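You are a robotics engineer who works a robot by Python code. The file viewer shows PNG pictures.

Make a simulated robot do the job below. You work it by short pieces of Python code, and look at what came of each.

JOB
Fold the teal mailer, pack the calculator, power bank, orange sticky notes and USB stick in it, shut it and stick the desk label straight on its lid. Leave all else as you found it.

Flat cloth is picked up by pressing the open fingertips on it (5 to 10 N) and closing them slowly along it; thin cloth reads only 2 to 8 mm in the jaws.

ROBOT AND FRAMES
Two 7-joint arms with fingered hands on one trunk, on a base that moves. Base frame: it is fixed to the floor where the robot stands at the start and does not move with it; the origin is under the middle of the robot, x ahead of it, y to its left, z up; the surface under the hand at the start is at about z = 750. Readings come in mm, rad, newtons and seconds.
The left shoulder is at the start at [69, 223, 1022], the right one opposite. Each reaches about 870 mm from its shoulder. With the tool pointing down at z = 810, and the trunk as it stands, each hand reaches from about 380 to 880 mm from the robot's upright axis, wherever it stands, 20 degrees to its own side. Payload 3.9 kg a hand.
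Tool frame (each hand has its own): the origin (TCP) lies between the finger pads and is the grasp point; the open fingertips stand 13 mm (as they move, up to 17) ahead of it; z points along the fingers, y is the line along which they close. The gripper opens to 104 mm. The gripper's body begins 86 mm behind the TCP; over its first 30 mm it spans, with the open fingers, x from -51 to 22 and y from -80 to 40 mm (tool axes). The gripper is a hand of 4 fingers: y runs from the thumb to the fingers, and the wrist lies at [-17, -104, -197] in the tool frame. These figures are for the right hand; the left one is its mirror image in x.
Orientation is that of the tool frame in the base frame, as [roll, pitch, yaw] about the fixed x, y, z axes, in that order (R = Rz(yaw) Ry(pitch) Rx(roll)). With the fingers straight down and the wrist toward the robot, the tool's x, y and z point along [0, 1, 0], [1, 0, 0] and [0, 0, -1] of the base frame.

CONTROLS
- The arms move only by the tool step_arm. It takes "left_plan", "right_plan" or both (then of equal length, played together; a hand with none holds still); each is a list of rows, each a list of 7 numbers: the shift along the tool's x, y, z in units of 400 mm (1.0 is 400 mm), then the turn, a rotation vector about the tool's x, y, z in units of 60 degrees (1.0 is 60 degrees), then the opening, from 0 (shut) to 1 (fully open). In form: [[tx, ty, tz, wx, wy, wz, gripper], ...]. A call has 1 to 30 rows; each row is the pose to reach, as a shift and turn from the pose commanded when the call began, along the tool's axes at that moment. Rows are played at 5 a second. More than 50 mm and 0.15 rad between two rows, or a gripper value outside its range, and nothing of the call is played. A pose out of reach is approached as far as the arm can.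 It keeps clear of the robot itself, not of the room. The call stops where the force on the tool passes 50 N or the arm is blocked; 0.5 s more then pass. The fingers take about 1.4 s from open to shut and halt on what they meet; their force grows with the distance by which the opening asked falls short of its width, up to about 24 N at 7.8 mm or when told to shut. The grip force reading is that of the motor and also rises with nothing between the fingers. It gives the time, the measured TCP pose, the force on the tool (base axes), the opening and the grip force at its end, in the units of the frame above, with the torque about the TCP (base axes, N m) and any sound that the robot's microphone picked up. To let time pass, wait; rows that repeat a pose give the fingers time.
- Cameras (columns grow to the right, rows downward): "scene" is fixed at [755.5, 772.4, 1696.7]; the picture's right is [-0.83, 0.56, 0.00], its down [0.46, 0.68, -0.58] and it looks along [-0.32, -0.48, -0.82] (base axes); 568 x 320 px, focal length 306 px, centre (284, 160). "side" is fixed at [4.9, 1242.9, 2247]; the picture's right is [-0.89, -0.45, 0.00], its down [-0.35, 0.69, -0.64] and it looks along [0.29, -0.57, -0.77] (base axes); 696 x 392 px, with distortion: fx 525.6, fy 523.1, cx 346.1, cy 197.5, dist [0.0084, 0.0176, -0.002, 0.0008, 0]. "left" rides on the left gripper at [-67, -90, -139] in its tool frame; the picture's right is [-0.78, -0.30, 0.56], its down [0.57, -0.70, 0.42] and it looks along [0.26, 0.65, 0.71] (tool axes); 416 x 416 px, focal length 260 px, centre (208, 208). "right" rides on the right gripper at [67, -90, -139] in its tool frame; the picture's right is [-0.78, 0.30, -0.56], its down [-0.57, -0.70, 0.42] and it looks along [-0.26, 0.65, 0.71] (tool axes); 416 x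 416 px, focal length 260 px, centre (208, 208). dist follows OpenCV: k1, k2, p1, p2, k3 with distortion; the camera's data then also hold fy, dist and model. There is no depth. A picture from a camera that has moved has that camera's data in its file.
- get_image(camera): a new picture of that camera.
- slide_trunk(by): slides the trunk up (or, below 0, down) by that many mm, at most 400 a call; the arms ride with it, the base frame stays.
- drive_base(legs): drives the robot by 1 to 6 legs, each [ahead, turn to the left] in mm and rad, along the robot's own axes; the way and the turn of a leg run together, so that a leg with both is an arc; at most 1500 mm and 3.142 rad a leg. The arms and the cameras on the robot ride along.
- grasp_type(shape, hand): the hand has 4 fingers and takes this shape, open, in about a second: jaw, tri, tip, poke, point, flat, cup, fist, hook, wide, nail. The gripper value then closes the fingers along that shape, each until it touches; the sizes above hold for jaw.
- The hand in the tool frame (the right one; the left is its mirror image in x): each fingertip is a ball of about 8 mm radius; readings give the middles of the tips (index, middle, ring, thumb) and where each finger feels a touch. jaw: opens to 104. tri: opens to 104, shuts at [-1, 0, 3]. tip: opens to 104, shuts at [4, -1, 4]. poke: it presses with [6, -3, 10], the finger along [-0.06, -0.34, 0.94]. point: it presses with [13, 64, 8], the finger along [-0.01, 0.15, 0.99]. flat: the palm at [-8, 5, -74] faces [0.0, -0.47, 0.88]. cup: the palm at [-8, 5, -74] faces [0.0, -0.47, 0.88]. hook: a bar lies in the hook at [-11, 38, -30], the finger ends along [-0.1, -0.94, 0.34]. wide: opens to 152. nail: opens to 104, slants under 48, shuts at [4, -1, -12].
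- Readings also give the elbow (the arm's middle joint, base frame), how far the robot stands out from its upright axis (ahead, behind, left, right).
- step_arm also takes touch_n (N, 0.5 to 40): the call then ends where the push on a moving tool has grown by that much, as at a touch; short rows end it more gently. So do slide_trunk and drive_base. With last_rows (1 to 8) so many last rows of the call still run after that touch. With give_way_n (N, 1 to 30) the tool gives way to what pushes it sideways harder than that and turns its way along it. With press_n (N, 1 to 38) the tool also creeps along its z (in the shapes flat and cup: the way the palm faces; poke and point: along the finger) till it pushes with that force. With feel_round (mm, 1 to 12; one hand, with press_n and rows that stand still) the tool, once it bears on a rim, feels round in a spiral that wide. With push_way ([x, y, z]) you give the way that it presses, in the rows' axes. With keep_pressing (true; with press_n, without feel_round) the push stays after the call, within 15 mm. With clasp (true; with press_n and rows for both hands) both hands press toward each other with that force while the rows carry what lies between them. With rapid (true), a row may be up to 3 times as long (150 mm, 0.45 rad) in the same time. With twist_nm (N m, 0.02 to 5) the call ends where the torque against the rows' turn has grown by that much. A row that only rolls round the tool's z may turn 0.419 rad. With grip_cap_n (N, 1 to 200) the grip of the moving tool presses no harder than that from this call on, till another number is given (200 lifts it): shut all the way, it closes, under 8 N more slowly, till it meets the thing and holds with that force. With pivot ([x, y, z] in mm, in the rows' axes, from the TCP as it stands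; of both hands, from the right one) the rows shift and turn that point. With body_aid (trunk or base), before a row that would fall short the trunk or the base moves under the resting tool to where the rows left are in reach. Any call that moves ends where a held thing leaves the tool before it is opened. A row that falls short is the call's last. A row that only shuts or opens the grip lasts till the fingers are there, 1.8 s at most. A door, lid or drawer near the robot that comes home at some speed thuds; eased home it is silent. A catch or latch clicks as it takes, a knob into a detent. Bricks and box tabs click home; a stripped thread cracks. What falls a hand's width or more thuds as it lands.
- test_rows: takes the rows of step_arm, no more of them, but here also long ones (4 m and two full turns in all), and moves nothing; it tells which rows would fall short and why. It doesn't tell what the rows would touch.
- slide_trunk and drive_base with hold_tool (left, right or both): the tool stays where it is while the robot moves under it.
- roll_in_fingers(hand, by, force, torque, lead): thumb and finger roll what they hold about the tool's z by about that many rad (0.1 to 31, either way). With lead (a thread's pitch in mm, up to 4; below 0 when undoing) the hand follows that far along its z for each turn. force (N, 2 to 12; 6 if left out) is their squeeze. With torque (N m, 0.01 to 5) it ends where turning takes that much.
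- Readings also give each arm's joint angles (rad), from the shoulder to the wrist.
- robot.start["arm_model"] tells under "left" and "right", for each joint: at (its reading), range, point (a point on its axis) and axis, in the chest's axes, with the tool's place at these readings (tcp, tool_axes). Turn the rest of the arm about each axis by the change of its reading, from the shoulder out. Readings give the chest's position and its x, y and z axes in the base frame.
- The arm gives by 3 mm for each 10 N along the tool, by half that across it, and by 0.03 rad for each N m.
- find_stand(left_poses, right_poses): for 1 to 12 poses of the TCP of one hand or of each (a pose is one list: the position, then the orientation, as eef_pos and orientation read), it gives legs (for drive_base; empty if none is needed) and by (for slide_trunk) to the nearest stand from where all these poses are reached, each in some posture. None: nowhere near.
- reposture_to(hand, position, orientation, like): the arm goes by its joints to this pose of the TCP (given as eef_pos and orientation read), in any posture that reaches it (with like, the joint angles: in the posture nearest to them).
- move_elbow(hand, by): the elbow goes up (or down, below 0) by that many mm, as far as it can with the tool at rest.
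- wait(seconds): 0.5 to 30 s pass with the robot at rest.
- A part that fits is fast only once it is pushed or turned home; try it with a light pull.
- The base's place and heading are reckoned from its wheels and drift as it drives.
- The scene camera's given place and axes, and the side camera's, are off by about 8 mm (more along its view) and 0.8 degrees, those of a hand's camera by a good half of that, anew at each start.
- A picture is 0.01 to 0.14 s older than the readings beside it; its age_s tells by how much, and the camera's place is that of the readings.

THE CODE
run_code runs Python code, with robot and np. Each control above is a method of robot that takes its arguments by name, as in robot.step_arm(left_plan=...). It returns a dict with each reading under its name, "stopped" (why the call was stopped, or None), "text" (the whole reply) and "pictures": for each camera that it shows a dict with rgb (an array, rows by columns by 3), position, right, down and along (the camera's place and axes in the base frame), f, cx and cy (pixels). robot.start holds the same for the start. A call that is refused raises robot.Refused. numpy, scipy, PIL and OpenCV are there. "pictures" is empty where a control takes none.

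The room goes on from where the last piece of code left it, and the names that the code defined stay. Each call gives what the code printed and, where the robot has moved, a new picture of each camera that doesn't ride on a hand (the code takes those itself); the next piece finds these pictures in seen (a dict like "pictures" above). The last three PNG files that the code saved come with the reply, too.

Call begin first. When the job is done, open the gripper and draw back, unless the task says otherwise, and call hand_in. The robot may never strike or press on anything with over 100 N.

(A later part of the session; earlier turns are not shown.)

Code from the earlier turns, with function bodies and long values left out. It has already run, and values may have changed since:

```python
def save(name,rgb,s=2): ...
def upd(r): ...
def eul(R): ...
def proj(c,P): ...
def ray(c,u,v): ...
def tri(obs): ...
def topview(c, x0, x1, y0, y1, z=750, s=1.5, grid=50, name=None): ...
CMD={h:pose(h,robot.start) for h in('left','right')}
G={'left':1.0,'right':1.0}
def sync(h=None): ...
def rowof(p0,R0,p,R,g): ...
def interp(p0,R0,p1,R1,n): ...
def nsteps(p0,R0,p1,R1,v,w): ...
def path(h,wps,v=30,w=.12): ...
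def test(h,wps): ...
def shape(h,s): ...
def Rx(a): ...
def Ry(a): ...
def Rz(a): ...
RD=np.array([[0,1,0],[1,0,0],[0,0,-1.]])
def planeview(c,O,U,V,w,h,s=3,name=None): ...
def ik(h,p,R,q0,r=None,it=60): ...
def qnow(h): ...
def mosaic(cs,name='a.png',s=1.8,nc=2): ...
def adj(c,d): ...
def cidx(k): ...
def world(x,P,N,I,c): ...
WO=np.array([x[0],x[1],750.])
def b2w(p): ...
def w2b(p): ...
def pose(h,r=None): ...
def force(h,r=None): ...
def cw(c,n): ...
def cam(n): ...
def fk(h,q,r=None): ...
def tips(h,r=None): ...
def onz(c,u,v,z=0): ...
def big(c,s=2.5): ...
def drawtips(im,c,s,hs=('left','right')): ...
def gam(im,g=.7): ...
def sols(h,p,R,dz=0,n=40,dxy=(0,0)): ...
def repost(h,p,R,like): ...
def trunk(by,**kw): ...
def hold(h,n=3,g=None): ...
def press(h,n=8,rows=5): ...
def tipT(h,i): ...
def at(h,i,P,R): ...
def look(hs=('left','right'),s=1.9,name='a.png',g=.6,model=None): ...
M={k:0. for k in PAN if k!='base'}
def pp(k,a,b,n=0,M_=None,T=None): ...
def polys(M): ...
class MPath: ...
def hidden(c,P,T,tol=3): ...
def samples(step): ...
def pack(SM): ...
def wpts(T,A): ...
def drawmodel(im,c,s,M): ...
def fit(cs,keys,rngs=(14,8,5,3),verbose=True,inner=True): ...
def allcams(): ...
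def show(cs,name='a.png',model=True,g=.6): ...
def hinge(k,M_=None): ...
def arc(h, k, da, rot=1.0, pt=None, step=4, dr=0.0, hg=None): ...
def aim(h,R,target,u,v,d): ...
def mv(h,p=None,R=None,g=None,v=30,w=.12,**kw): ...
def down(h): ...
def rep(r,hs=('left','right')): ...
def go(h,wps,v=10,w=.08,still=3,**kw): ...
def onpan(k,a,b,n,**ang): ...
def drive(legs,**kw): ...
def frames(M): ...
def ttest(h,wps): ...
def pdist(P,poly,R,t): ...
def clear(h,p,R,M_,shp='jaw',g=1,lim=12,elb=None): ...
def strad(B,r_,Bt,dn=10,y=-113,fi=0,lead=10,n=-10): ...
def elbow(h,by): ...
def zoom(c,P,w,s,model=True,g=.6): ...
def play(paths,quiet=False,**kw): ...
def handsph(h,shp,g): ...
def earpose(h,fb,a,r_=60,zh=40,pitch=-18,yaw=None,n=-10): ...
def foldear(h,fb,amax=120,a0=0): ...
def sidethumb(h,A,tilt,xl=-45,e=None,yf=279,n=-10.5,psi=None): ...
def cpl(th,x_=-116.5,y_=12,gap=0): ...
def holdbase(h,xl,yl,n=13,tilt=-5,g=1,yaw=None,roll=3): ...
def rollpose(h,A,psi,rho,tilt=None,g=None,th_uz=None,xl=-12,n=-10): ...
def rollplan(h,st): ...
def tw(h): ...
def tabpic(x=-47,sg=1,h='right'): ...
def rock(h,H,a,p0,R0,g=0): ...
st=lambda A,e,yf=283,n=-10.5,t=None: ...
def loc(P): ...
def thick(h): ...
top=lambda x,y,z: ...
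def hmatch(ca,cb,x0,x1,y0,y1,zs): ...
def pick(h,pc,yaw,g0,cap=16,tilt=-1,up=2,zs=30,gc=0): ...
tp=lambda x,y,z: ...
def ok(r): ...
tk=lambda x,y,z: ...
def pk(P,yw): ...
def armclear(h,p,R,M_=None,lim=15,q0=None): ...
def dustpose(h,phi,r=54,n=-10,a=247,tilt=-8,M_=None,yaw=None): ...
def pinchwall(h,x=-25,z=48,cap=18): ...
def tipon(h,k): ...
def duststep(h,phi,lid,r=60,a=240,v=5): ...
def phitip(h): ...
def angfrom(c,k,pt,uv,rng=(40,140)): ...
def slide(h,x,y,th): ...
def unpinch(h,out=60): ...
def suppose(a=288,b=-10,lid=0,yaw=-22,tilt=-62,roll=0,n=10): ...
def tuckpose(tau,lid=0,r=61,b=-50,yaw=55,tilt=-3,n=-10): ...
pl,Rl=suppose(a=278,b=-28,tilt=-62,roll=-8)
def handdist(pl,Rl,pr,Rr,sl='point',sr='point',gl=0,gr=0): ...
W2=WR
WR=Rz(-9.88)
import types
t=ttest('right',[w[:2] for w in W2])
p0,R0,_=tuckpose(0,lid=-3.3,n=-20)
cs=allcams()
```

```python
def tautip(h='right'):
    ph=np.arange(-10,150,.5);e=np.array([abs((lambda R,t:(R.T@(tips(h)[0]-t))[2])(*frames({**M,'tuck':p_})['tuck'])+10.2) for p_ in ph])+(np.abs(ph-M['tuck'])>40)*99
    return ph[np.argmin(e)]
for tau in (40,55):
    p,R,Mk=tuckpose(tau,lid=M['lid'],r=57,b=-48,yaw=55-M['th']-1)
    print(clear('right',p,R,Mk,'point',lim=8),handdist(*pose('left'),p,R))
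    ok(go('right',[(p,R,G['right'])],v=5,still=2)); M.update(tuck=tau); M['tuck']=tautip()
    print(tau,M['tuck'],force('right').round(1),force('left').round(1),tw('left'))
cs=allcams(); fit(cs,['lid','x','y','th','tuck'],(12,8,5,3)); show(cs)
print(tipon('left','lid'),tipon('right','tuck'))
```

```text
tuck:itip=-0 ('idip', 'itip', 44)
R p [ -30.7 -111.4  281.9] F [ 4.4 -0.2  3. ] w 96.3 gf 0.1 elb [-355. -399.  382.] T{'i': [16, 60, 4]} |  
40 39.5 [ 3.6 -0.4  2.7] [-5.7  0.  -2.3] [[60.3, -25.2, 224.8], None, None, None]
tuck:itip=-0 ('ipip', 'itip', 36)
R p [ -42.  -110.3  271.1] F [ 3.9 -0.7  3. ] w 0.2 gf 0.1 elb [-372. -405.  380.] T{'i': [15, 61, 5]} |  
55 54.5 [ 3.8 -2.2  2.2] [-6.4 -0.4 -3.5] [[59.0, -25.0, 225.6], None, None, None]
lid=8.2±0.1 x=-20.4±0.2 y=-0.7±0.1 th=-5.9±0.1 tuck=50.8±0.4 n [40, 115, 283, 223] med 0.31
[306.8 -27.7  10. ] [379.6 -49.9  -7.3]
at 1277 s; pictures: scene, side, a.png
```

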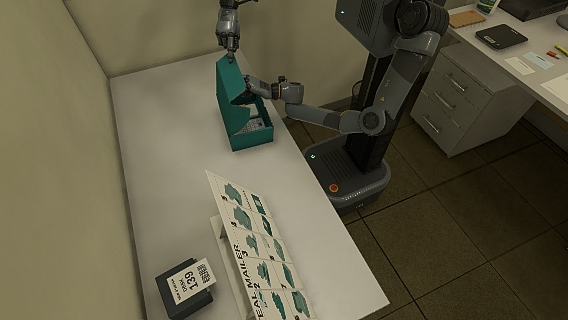

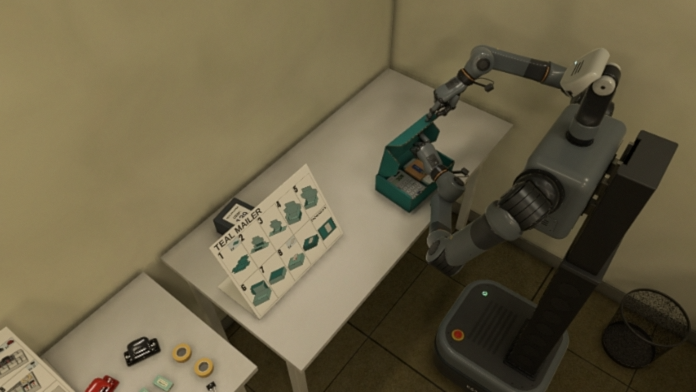

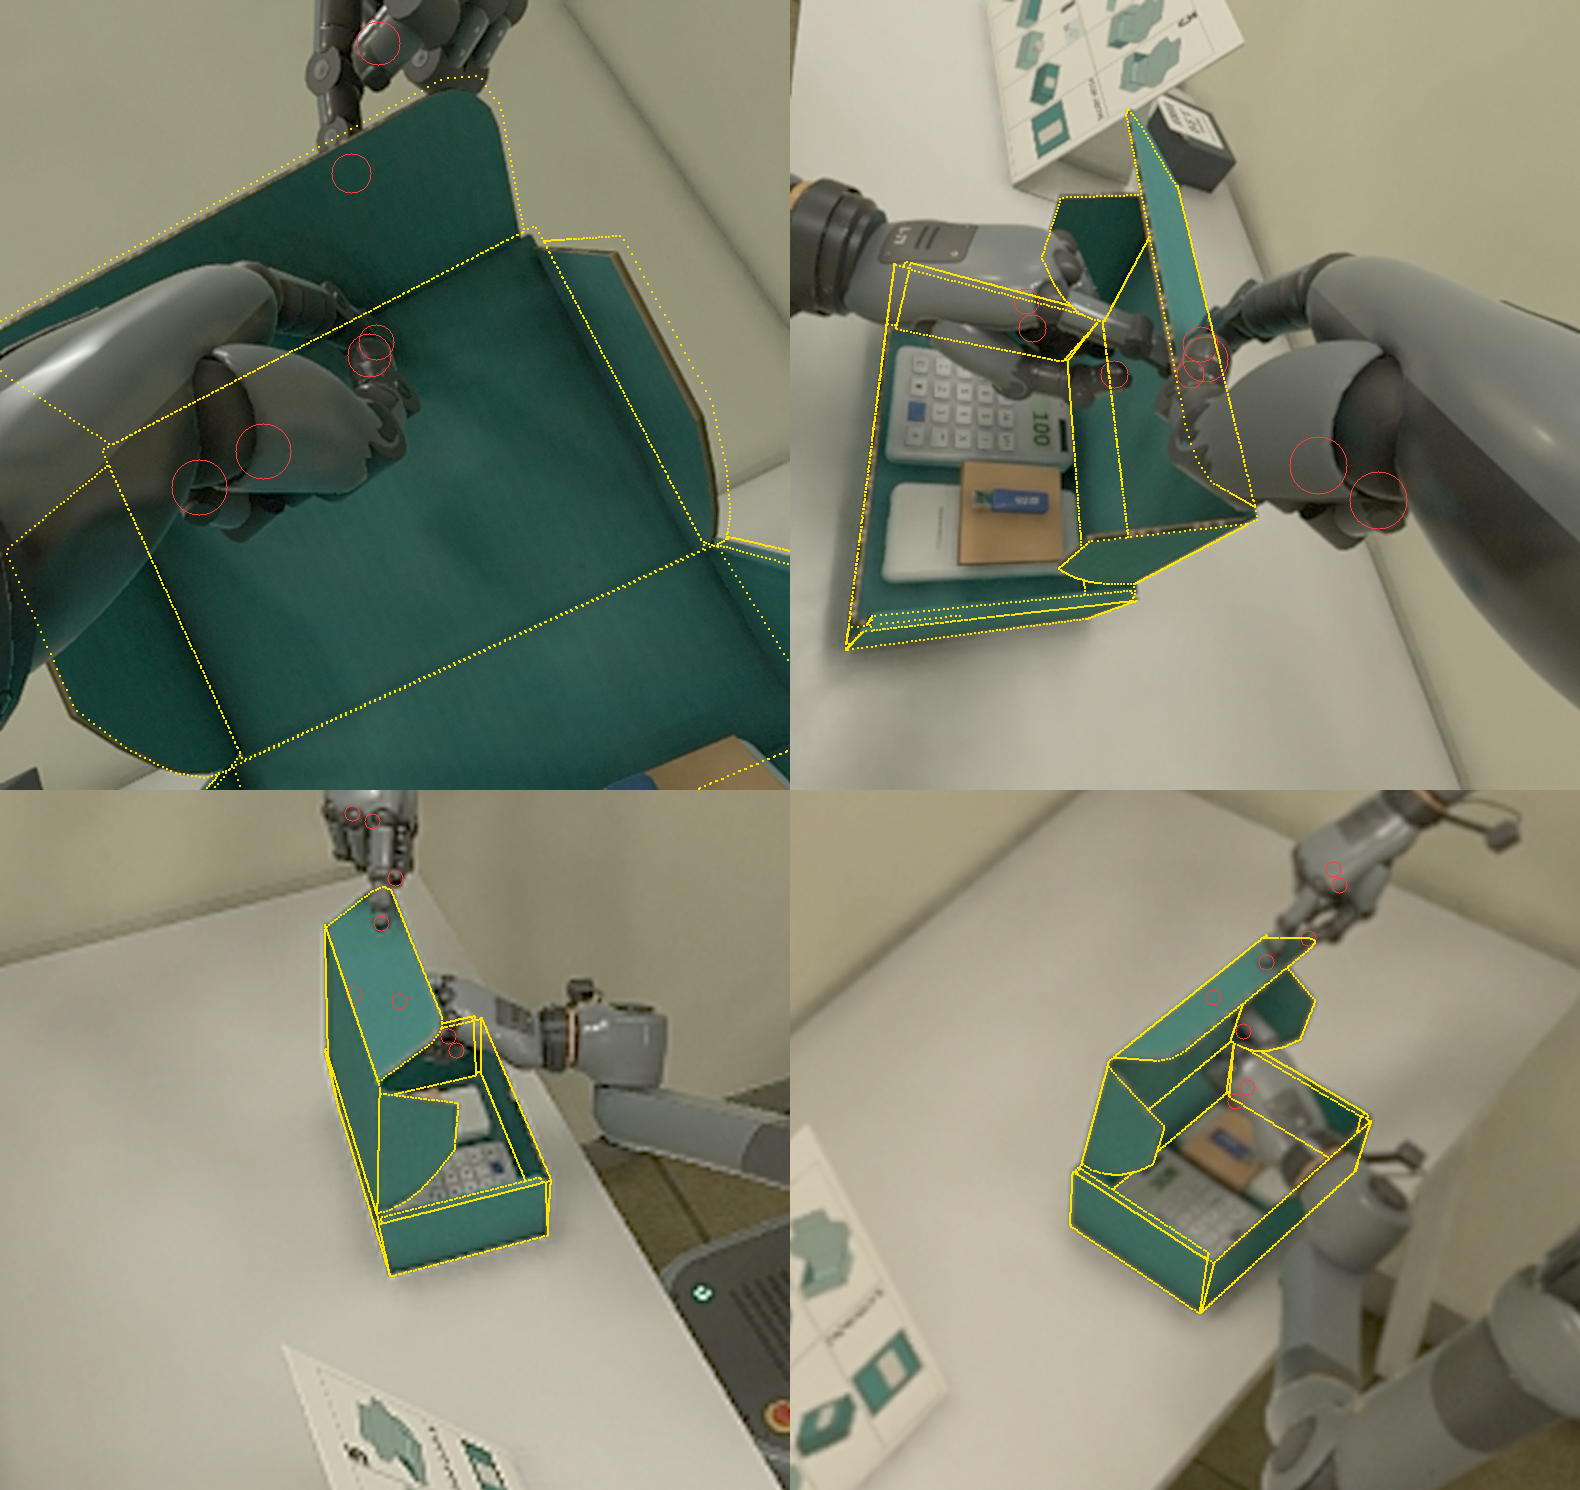

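```python
M['tuck']=52
for a,tilt in ((272,-66),(272,-70),(265,-66)):
    p,R=suppose(a=a,b=-28,lid=8,tilt=tilt,roll=-8,yaw=-17,n=9)
    print(a,tilt,p.round(),clear('left',p,R,{**M,'tuck':100},'point',lim=25),'|',armclear('left',p,R,lim=30))
p,R=suppose(a=270,b=-28,lid=8,tilt=-67,roll=-8,yaw=-17,n=9)
t=ttest('left',[(p,R)]); assert t.startswith('every'),t
ok(go('left',[(p,R,G['left'])],v=6,still=2))
for tau in (68,82):
    p,R,Mk=tuckpose(tau,lid=M['lid'],r=56,b=-48,yaw=55-M['th']-1)
    print(clear('right',p,R,Mk,'point',lim=8),handdist(*pose('left'),p,R))
    ok(go('right',[(p,R,G['right'])],v=5,still=2)); M.update(tuck=tau); M['tuck']=tautip()
    print(tau,M['tuck'],force('right').round(1),force('left').round(1),tw('left'))
cs=allcams(); fit(cs,['lid','x','y','th','tuck'],(12,8,5,3)); show(cs)
print(tipon('left','lid'),tipon('right','tuck'))
```

```text
272 -66 [  9. -21. 128.] F:flange=16 lid:itip=-2 lid:idip=15 tuck:ipp=17 tuck:imcp=19 tuck:ipip=21 | F:arm=8
272 -70 [ 13. -22. 126.] F:flange=3 F:palm3=23 lid:itip=-2 lid:idip=15 tuck:ipp=22 tuck:ipip=23 tuck:imcp=25 | F:arm=-5
265 -66 [ 10. -21. 121.] F:flange=10 lid:itip=-2 lid:idip=15 tuck:ipp=24 | F:arm=3
L p [ 10.  -19.4 126.5] F [-3.5  0.5  0.7] w 96.2 gf 0.0 elb [-335.  345.  244.] T{'i': [-8, 65, 7]} |  
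tuck:itip=-0 ('ipip', 'itip', 61)
R p [ -48.1 -108.4  259.2] F [ 0.7 -1.   4.2] w 0.1 gf 0.1 elb [-379. -404.  377.] T{'i': [16, 62, 5]} |  
68 67.5 [ 2.2 -0.5  4.8] [-3.7  1.2 -2.8] [[62.9, -25.4, 186.4], None, None, None]
tuck:itip=-0 ('ipip', 'itip', 50)
R p [ -51.9 -106.3  246.2] F [ 1.8 -1.   3.6] w 95.9 gf 0.1 elb [-382. -406.  373.] T{'i': [14, 63, 6]} |  
82 81.0 [ 2.2 -1.1  4.5] [-5.1  0.1 -2.6] [[64.8, -26.4, 187.0], None, None, None]
lid=8.3±0.1 x=-20.0±0.2 y=-0.7±0.1 th=-6.0±0.1 tuck=81.0±0.4 n [78, 123, 256, 245] med 0.3
[267.2 -28.    9.7] [379.4 -48.1 -10.2]
at 1282 s; pictures: scene, side, a.png
```

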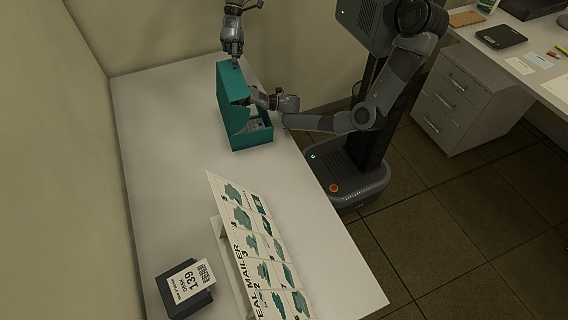

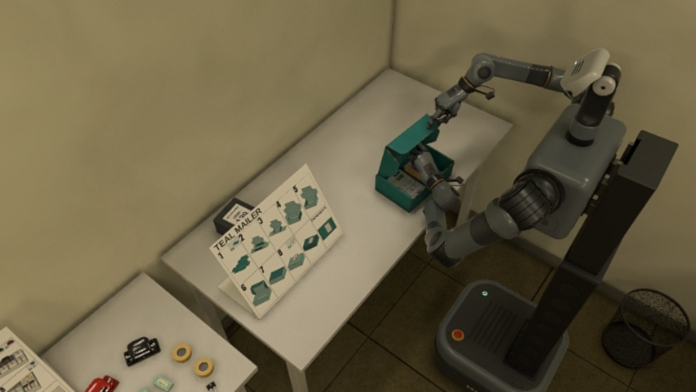

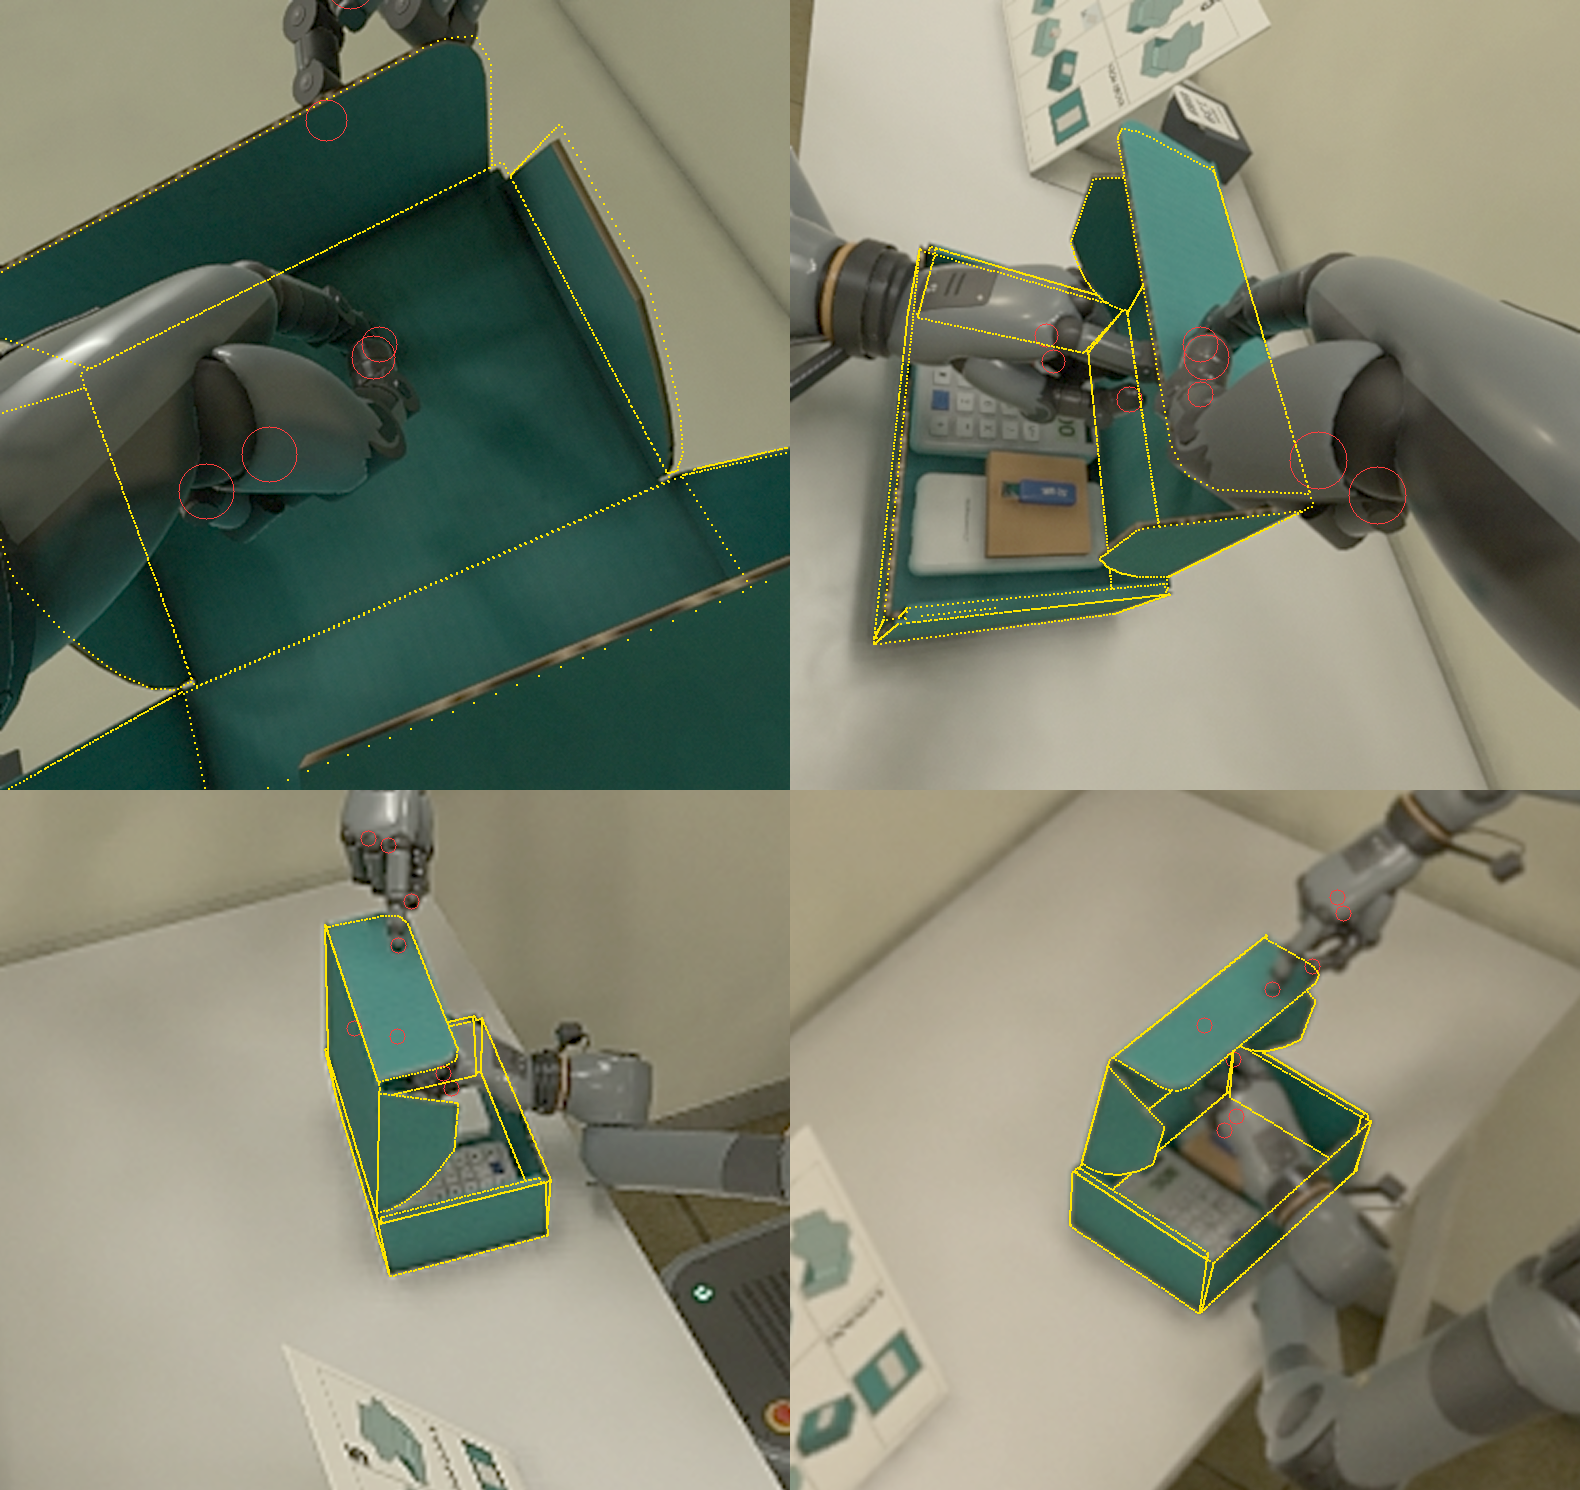

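```python
for tau in (92,101,88,75,62,50):
    p,R,Mk=tuckpose(tau,lid=M['lid'],r=56,b=-48,yaw=55-M['th']-1)
    ok(go('right',[(p,R,G['right'])],v=5,still=2,quiet=True)); M.update(tuck=tau); M['tuck']=tautip()
    print(tau,M['tuck'],force('right').round(1),force('left').round(1),len(tw('right')),len(tw('left')))
p,R=CMD['right']; ok(go('right',[(p+[0,0,30],R,G['right'])],v=8))
M['tuck']=66
cs=allcams(); fit(cs,['lid','x','y','th','tuck'],(16,12,8,5,3)); show(cs)
```

```text
92 93.5 [ 0.6 -0.7  3.7] [-3.5  0.4 -1.7] 4 4
101 101.5 [-0.1  0.3  4.3] [-1.9  0.3 -1.6] 4 4
88 89.0 [0.8 1.8 2.1] [-0.9  0.1 -0.2] 4 0
75 76.5 [ 0.3 -0.   0. ] [0.5 0.2 0.7] 4 0
62 64.0 [-0.   0.1  0.4] [ 0.2  0.4 -0.1] 4 0
50 52.5 [-0.3 -0.4  0.5] [ 0.4 -0.4  0.3] 0 0
R p [ -39.3 -109.7  301.5] F [ 0.2 -0.1 -0. ] w 0.0 gf 0.1 elb [-359. -402.  393.]  |  
lid=-0.3±0.1 x=-20.0±0.2 y=-0.5±0.1 th=-5.9±0.1 tuck=67.3±0.4 n [84, 149, 291, 267] med 0.32
at 1291 s; pictures: scene, side, a.png
```

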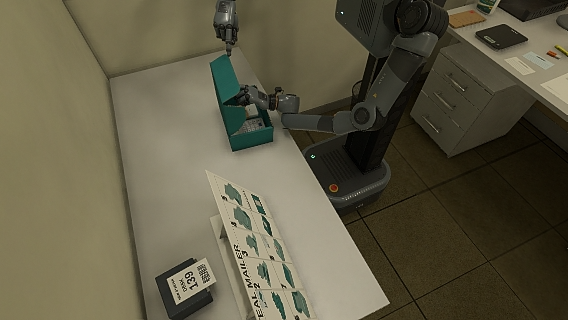

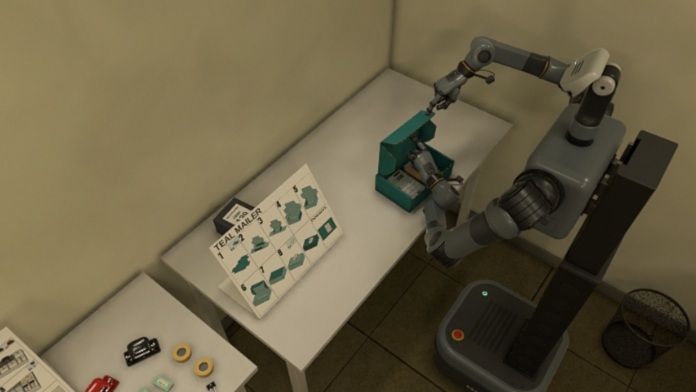

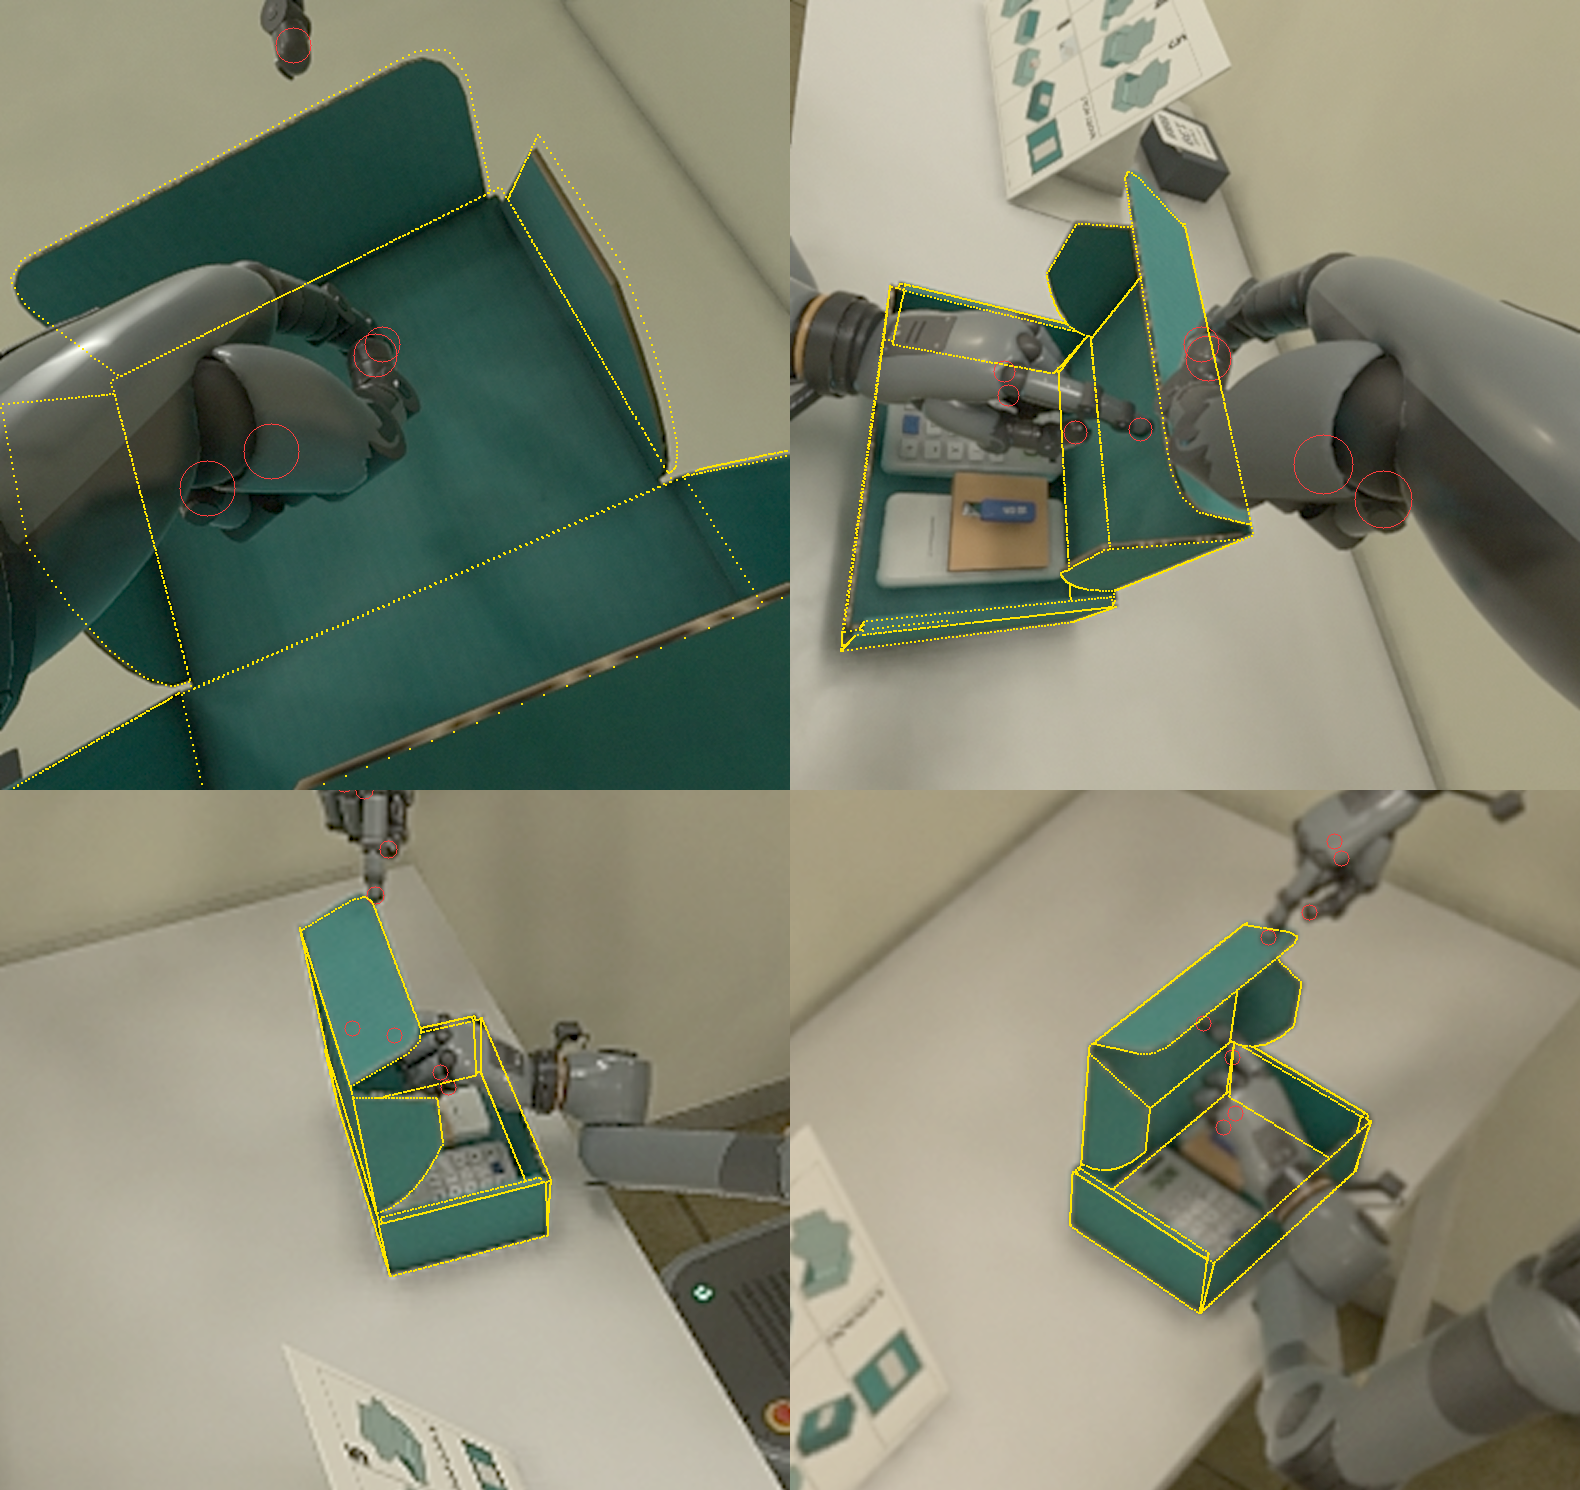

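```python
p,R=CMD['left']; g=G['left']
W_=[(p+[-30,5,18],R,g),(p+[-110,35,45],R,g),(np.array([-150,110,185.]),Rz(-35)@Ry(-35)@RD,g),(np.array([-110,215,190.]),Rz(-55)@Ry(-8)@RD,g)]
for w in W_: print(w[0].round(),clear('left',w[0],w[1],M,'point',lim=25),'|',armclear('left',w[0],w[1],lim=25))
t=ttest('left',[w[:2] for w in W_]);print(t); assert t.startswith('every')
ok(go('left',W_,v=14))
def tp(lid,tau,r,b=0,n=-10,yaw=58,lean=None):
    Mk={**M,'lid':lid,'tuck':tau}
    ln=np.interp(lid+tau,[90,175],[0,-16]) if lean is None else lean
    R=Rz(M['th'])@Ry(ln)@Rz(yaw)@Ry(-3)@RD
    return pp('tuck',323+r,b,n,M_=Mk)-R@np.array([13,65,-1.]),R,Mk
q=qnow('right')
for lid,tau,r_ in ((0,67,58),(5,80,56),(25,82,54),(50,84,51),(57,104,48),(65,105,47),(72,104,46)):
    p,R,Mk=tp(lid,tau,r_); q,e=ik('right',p,R,q)
    print(lid,tau,p.round(),q.round(2),round(e,3),clear('right',p,R,Mk,'point',lim=12),'tip',loc(pp('tuck',397,0,0,M_=Mk)).round())
print(loc(pp('F',-162,0,0)))
```

```text
[-20. -16. 144.]  | 
[-100.   14.  171.]  | 
[-150.  110.  185.]  | 
[-110.  215.  190.]  | 
every row is in reach
L p [-107.3  214.8  188.6] F [ 0.  -0.2  0.1] w 0.0 gf 0.0 elb [-359.  551.  564.]  |  
0 67 [-21. -63. 269.] [ 0.52  1.04 -0.39  1.83 -1.75  1.15  2.83] 0.0 tuck:itip=-0 tip [ 10.   0. 270.]
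5 80 [-40. -61. 251.] [ 0.45  1.06 -0.39  1.9  -1.77  1.11  2.85] 0.0 tuck:itip=-0 tip [ -9.  -0. 247.]
25 82 [-92. -55. 214.] [ 0.25  1.13 -0.37  2.09 -1.88  0.97  2.91] 0.001 tuck:itip=-0 tip [-59.   0. 204.]
50 84 [-135.  -51.  147.] [ 0.02  1.13 -0.42  2.19 -2.13  0.76  2.93] 0.0 tuck:itip=-0 tip [-96.  -0. 131.]
57 104 [-127.  -52.  116.] [-0.02  1.08 -0.46  2.15 -2.26  0.64  2.9 ] 0.0 lid:rpip=4 tuck:itip=-0 tuck:rpip=0 tuck:idip=11 tip [-78.   0.  97.]
65 105 [-130.  -51.   93.] [-0.05  1.05 -0.49  2.12 -2.33  0.58  2.89] 0.0 lid:rpip=0 tuck:rpip=-5 tuck:itip=-0 tuck:mpip=9 tip [-77.  -0.  75.]
72 104 [-132.  -51.   74.] [-0.07  1.03 -0.52  2.08 -2.37  0.53  2.87] 0.0 F:itip=-6 F:idip=9 lid:rpip=-2 lid:rdip=12 tuck:rpip=-8 tuck:itip=-0 tuck:mpip=7 tip [-76.   0.  56.]
[-88.2   -0.    81.26]
at 1297 s; pictures: scene, side
```

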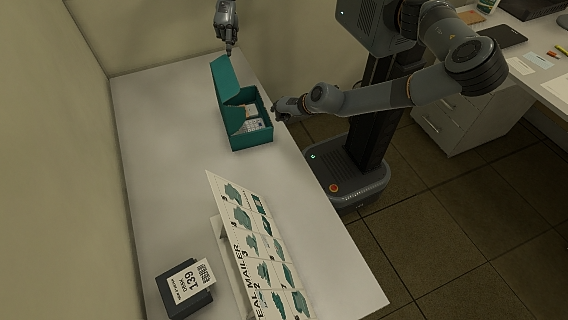

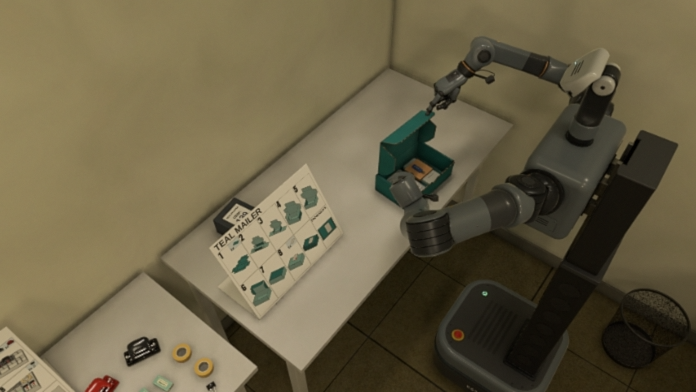

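```python
print(qnow('left').round(2),qnow('right').round(2))
def tp(lid,tau,r,b=0,n=-10,yaw=None,lean=None,tilt=None,Y=(55,42),Ln=(0,-18),Tl=(-3,-14)):
    Mk={**M,'lid':lid,'tuck':tau};s=np.interp(lid+tau,[80,160],[0,1])
    f=lambda ab:ab[0]+(ab[1]-ab[0])*s
    R=Rz(M['th'])@Ry(f(Ln))@Rz(f(Y))@Ry(f(Tl))@RD
    return pp('tuck',323+r,b,n,M_=Mk)-R@np.array([13,65,-1.]),R,Mk
SEQ=((0,67,58),(5,80,56),(25,82,54),(50,84,51),(57,104,48),(65,105,47),(70,104,46))
for kw in (dict(),dict(Y=(55,50),Ln=(0,-26),Tl=(-3,-14))):
  q=qnow('right')
  for lid,tau,r_ in SEQ[3:]:
    p,R,Mk=tp(lid,tau,r_,**kw); q,e=ik('right',p,R,q)
    print(lid,tau,p.round(),q.round(2),round(e,3),clear('right',p,R,Mk,'point',lim=12))
  print(ttest('right',[tp(*s,**kw)[:2] for s in SEQ]))
def stoppose(b=25,z=62,x=93,yaw=-65,tilt=-2):
    R=Rz(M['th']+yaw)@Ry(tilt)@RD
    return pp('base',x,b,z-1.5)-R@np.array([-13,65,-1.]),R
for yaw in (-60,-75):
  for z in (70,64):
    p,R=stoppose(yaw=yaw,z=z); q,e=ik('left',p,R,qnow('left'))
    print(yaw,z,p.round(),q.round(2),round(e,3),clear('left',p,R,{**M,'lid':50,'tuck':84},'point',lim=12),'|',armclear('left',p,R,{**M,'lid':50,'tuck':84}),ttest('left',[(p,R)]))
```

```text
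[ 1.51  1.56 -2.16  2.33  0.33 -0.12  0.98] [ 0.42  1.14 -0.24  1.87 -1.6   1.21  2.72]
50 84 [-143.  -43.  135.] [-0.33  0.84 -0.24  2.28 -2.45  0.63  2.93] 0.0 tuck:itip=-0
57 104 [-135.  -41.   98.] [-0.42  0.74 -0.31  2.17 -2.61  0.34  2.9 ] 0.001 tuck:itip=-0
65 105 [-138.  -40.   76.] [-0.41  0.74 -0.35  2.11 -2.63  0.28  2.89] 0.0 tuck:itip=-0
70 104 [-140.  -40.   62.] [-0.41  0.73 -0.37  2.07 -2.64  0.24  2.89] 0.0 F:itip=-1 tuck:itip=-0 tuck:rpip=11 tuck:idip=12
every row is in reach
50 84 [-136.  -47.  134.] [-0.29  0.96 -0.3   2.24 -2.39  0.48  2.87] 0.0 tuck:itip=-0
57 104 [-124.  -47.   97.] [-0.32  0.91 -0.4   2.1  -2.52  0.14  2.79] 0.001 tuck:itip=-0 tuck:rpip=11
65 105 [-128.  -46.   75.] [-0.31  0.89 -0.45  2.04 -2.54  0.09  2.79] 0.0 tuck:itip=-0 tuck:rpip=8
70 104 [-130.  -46.   62.] [-0.3   0.88 -0.48  2.   -2.56  0.06  2.78] 0.0 F:itip=-1 tuck:itip=-0 tuck:rpip=6
every row is in reach
-60 70 [60. 79. 67.] [ 1.56  0.51 -2.34  1.3   0.69  0.25  1.09] 0.0 B:idip=1 B:itip=2 B:ttip=6 lid:t2=-14 lid:ttip=-10 lid:t1=-3 dL:t2=0 dL:cam=11 |  every row is in reach
-60 64 [60. 79. 61.] [ 1.55  0.51 -2.33  1.28  0.68  0.25  1.09] 0.0 B:idip=-0 B:mdip=1 B:itip=2 lid:t2=-9 lid:ttip=-7 lid:mdip=-1 tuck:cam=10 sL:t2=11 iL:t2=11 dL:t2=0 dL:cam=7 dL:tbase=10 |  every row is in reach
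-75 70 [78. 81. 67.] [ 1.55  0.36 -2.52  0.98  0.63  0.63  1.12] 0.001 B:t1=-1 B:itip=2 B:ttip=2 lid:t1=-11 lid:ttip=-5 lid:t2=-2 sL:t2=11 iL:t2=11 dL:t2=-0 |  every row is in reach
-75 64 [78. 81. 61.] [ 1.53  0.34 -2.52  0.95  0.62  0.64  1.12] 0.0 B:t1=-4 B:ttip=-4 B:idip=1 lid:ttip=-9 lid:t1=-7 lid:t2=-7 eBL:t2=11 oL:t2=10 sL:t2=6 iL:t2=6 dL:t2=-4 |  every row is in reach
at 1297 s; pictures: scene, side
```

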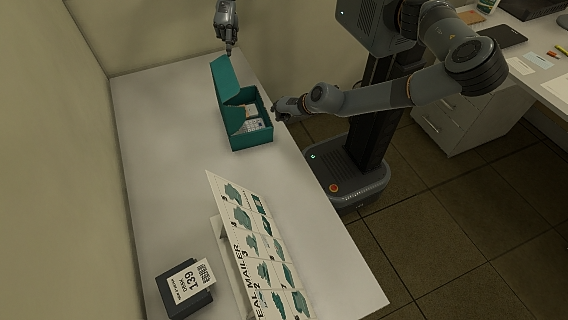

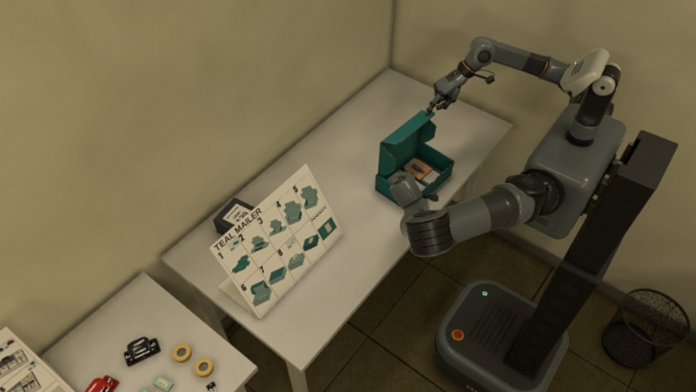

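```python
g=G['right']
p,R,_=tp(-0.3,67,58,n=-28)
ok(go('right',[(p,R,g)],v=10))
def tstep(lid,tau,r,v=5,**kw):
    p,R,Mk=tp(lid,tau,r,**kw)
    t=ttest('right',[(p,R)]); assert t.startswith('every'),t
    rr=ok(go('right',[(p,R,G['right'])],v=v,still=2,quiet=True)); M.update(lid=lid,tuck=tau)
    print(lid,tau,force('right').round(1),tw('right')[:1],rr.get('heard'))
for s in ((0,70,58),(4,80,57),(12,82,56),(21,83,55),(30,83,54)): tstep(*s)
cs=allcams(); fit(cs,['lid','x','y','th','tuck'],(16,12,8,5,3)); show(cs)
print(tipon('right','tuck'))
```

```text
R p [-14.7 -60.4 286.1] F [ 0.2 -0.1  0. ] w 0.0 gf 0.2 elb [-322. -378.  379.]  |  
0 70 [-0.4  0.   0.5] [[24.4, -1.1, 263.7]] None
4 80 [-0.8 -0.8  2.4] [[10.7, -1.8, 250.0]] None
12 82 [-0.2  0.7  1. ] [[-12.0, -1.5, 235.3]] None
21 83 [0.2 0.2 0.9] [[-33.0, -0.2, 218.6]] None
30 83 [-0.3 -1.4  2.4] [[-47.9, 0.6, 201.2]] None
lid=28.6±0.1 x=-20.0±0.2 y=-1.2±0.2 th=-5.9±0.1 tuck=85.2±0.5 n [122, 153, 254, 173] med 0.47
[383.8  -0.8  -8.3]
at 1308 s; pictures: scene, side, a.png
```

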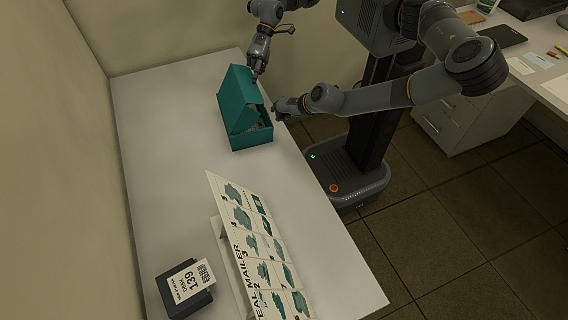

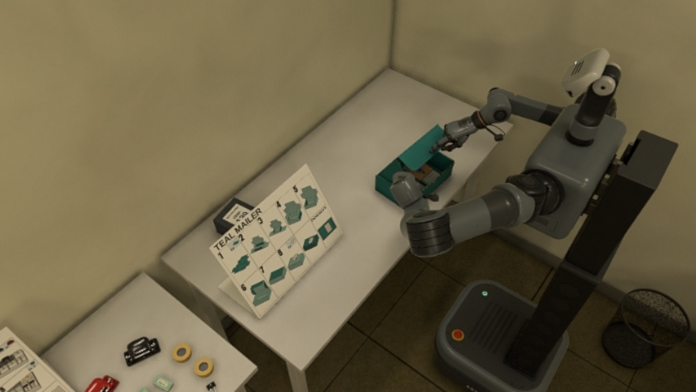

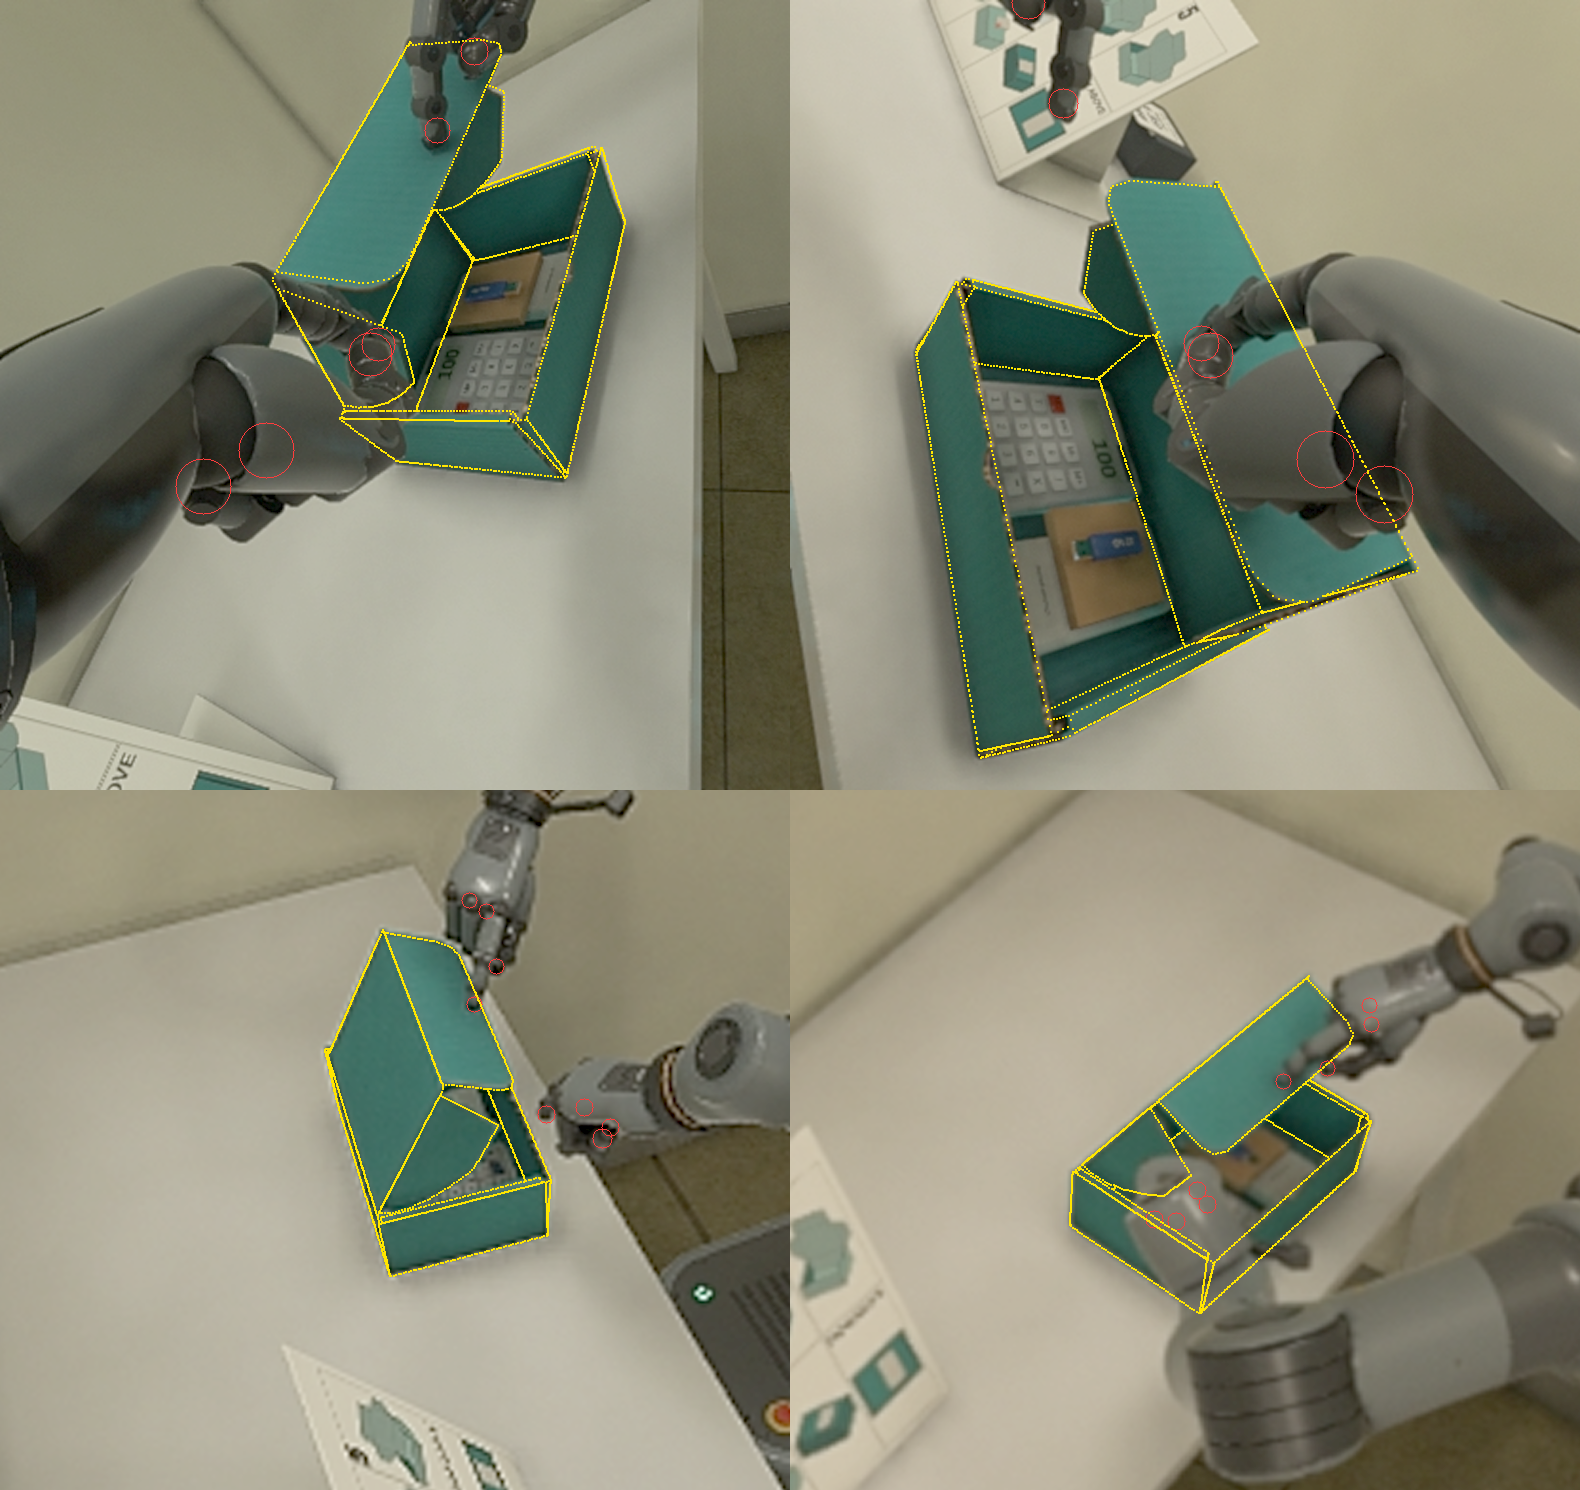

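```python
for s in ((38,86,60),(47,86,60)): tstep(*s)
cs=allcams(); fit(cs,['lid','x','y','th','tuck'],(16,12,8,5,3)); show(cs)
print(tipon('right','tuck'))
def lp(lid,d=60,b=20,n=-10,yaw=-72,tilt=0,lean=4):
    Mk={**M,'lid':lid};R=Rz(M['th'])@Ry(lean)@Rz(yaw)@Ry(tilt)@RD
    return pp('lid',163+d,b,n,M_=Mk)-R@np.array([-13,65,-1.]),R,Mk
for yaw,lean in ((-72,4),(-82,4),(-72,12)):
  for lid in (M['lid'],58,72):
    p,R,Mk=lp(lid,yaw=yaw,lean=lean); q,e=ik('left',p,R,qnow('left'))
    print(yaw,lean,round(lid),p.round(),q.round(2),round(e,3),clear('left',p,R,Mk,'point',lim=12),'|',armclear('left',p,R,Mk),handdist(p,R,*tp(lid,100,48)[:2]))
```

```text
38 86 [-0.5 -0.3  1.4] [[-66.0, 3.6, 177.3]] None
47 86 [-1.   0.4  2.6] [[-79.1, 3.2, 151.3]] None
lid=44.9±0.1 x=-20.4±0.1 y=-0.5±0.1 th=-5.9±0.1 tuck=87.7±0.5 n [90, 137, 251, 150] med 0.35
[390.8  -1.1  -8.2]
-72 4 45 [ 25.  81. 131.] [ 1.81  0.51 -2.52  1.41  0.59  0.5   1.22] 0.0 lid:itip=-0 lid:t1=0 lid:ttip=7 |  ('ttip', 'itip', 91)
-72 4 58 [ 15.  82. 122.] [ 1.81  0.52 -2.52  1.46  0.64  0.46  1.16] 0.0 lid:itip=-0 lid:t1=7 |  ('ttip', 'itip', 97)
-72 4 72 [  7.  83. 109.] [ 1.79  0.51 -2.52  1.48  0.69  0.43  1.1 ] 0.0 lid:itip=-0 |  ('itip', 'itip', 101)
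-82 4 45 [ 37.  80. 130.] [ 1.74  0.46 -2.51  1.21  0.45  0.7   1.23] 0.0 lid:itip=-0 lid:t1=6 lid:ttip=10 |  ('ttip', 'itip', 98)
-82 4 58 [ 27.  81. 121.] [ 1.74  0.47 -2.51  1.26  0.48  0.67  1.19] 0.0 lid:itip=-0 lid:t1=12 |  ('itip', 'itip', 101)
-82 4 72 [ 19.  82. 108.] [ 1.73  0.47 -2.51  1.28  0.5   0.64  1.15] 0.0 lid:itip=-0 |  ('itip', 'itip', 101)
-72 12 45 [ 25.  81. 132.] [ 1.75  0.46 -2.52  1.22  0.41  0.7   1.48] 0.0 lid:itip=-0 lid:t1=5 lid:ttip=11 |  ('ttip', 'itip', 95)
-72 12 58 [ 15.  82. 123.] [ 1.75  0.47 -2.52  1.26  0.43  0.66  1.45] 0.0 lid:itip=-0 lid:t1=11 |  ('ttip', 'itip', 101)
-72 12 72 [  7.  83. 110.] [ 1.74  0.47 -2.52  1.29  0.45  0.63  1.42] 0.0 lid:itip=-0 |  ('itip', 'itip', 101)
at 1312 s; pictures: scene, side, a.png
```

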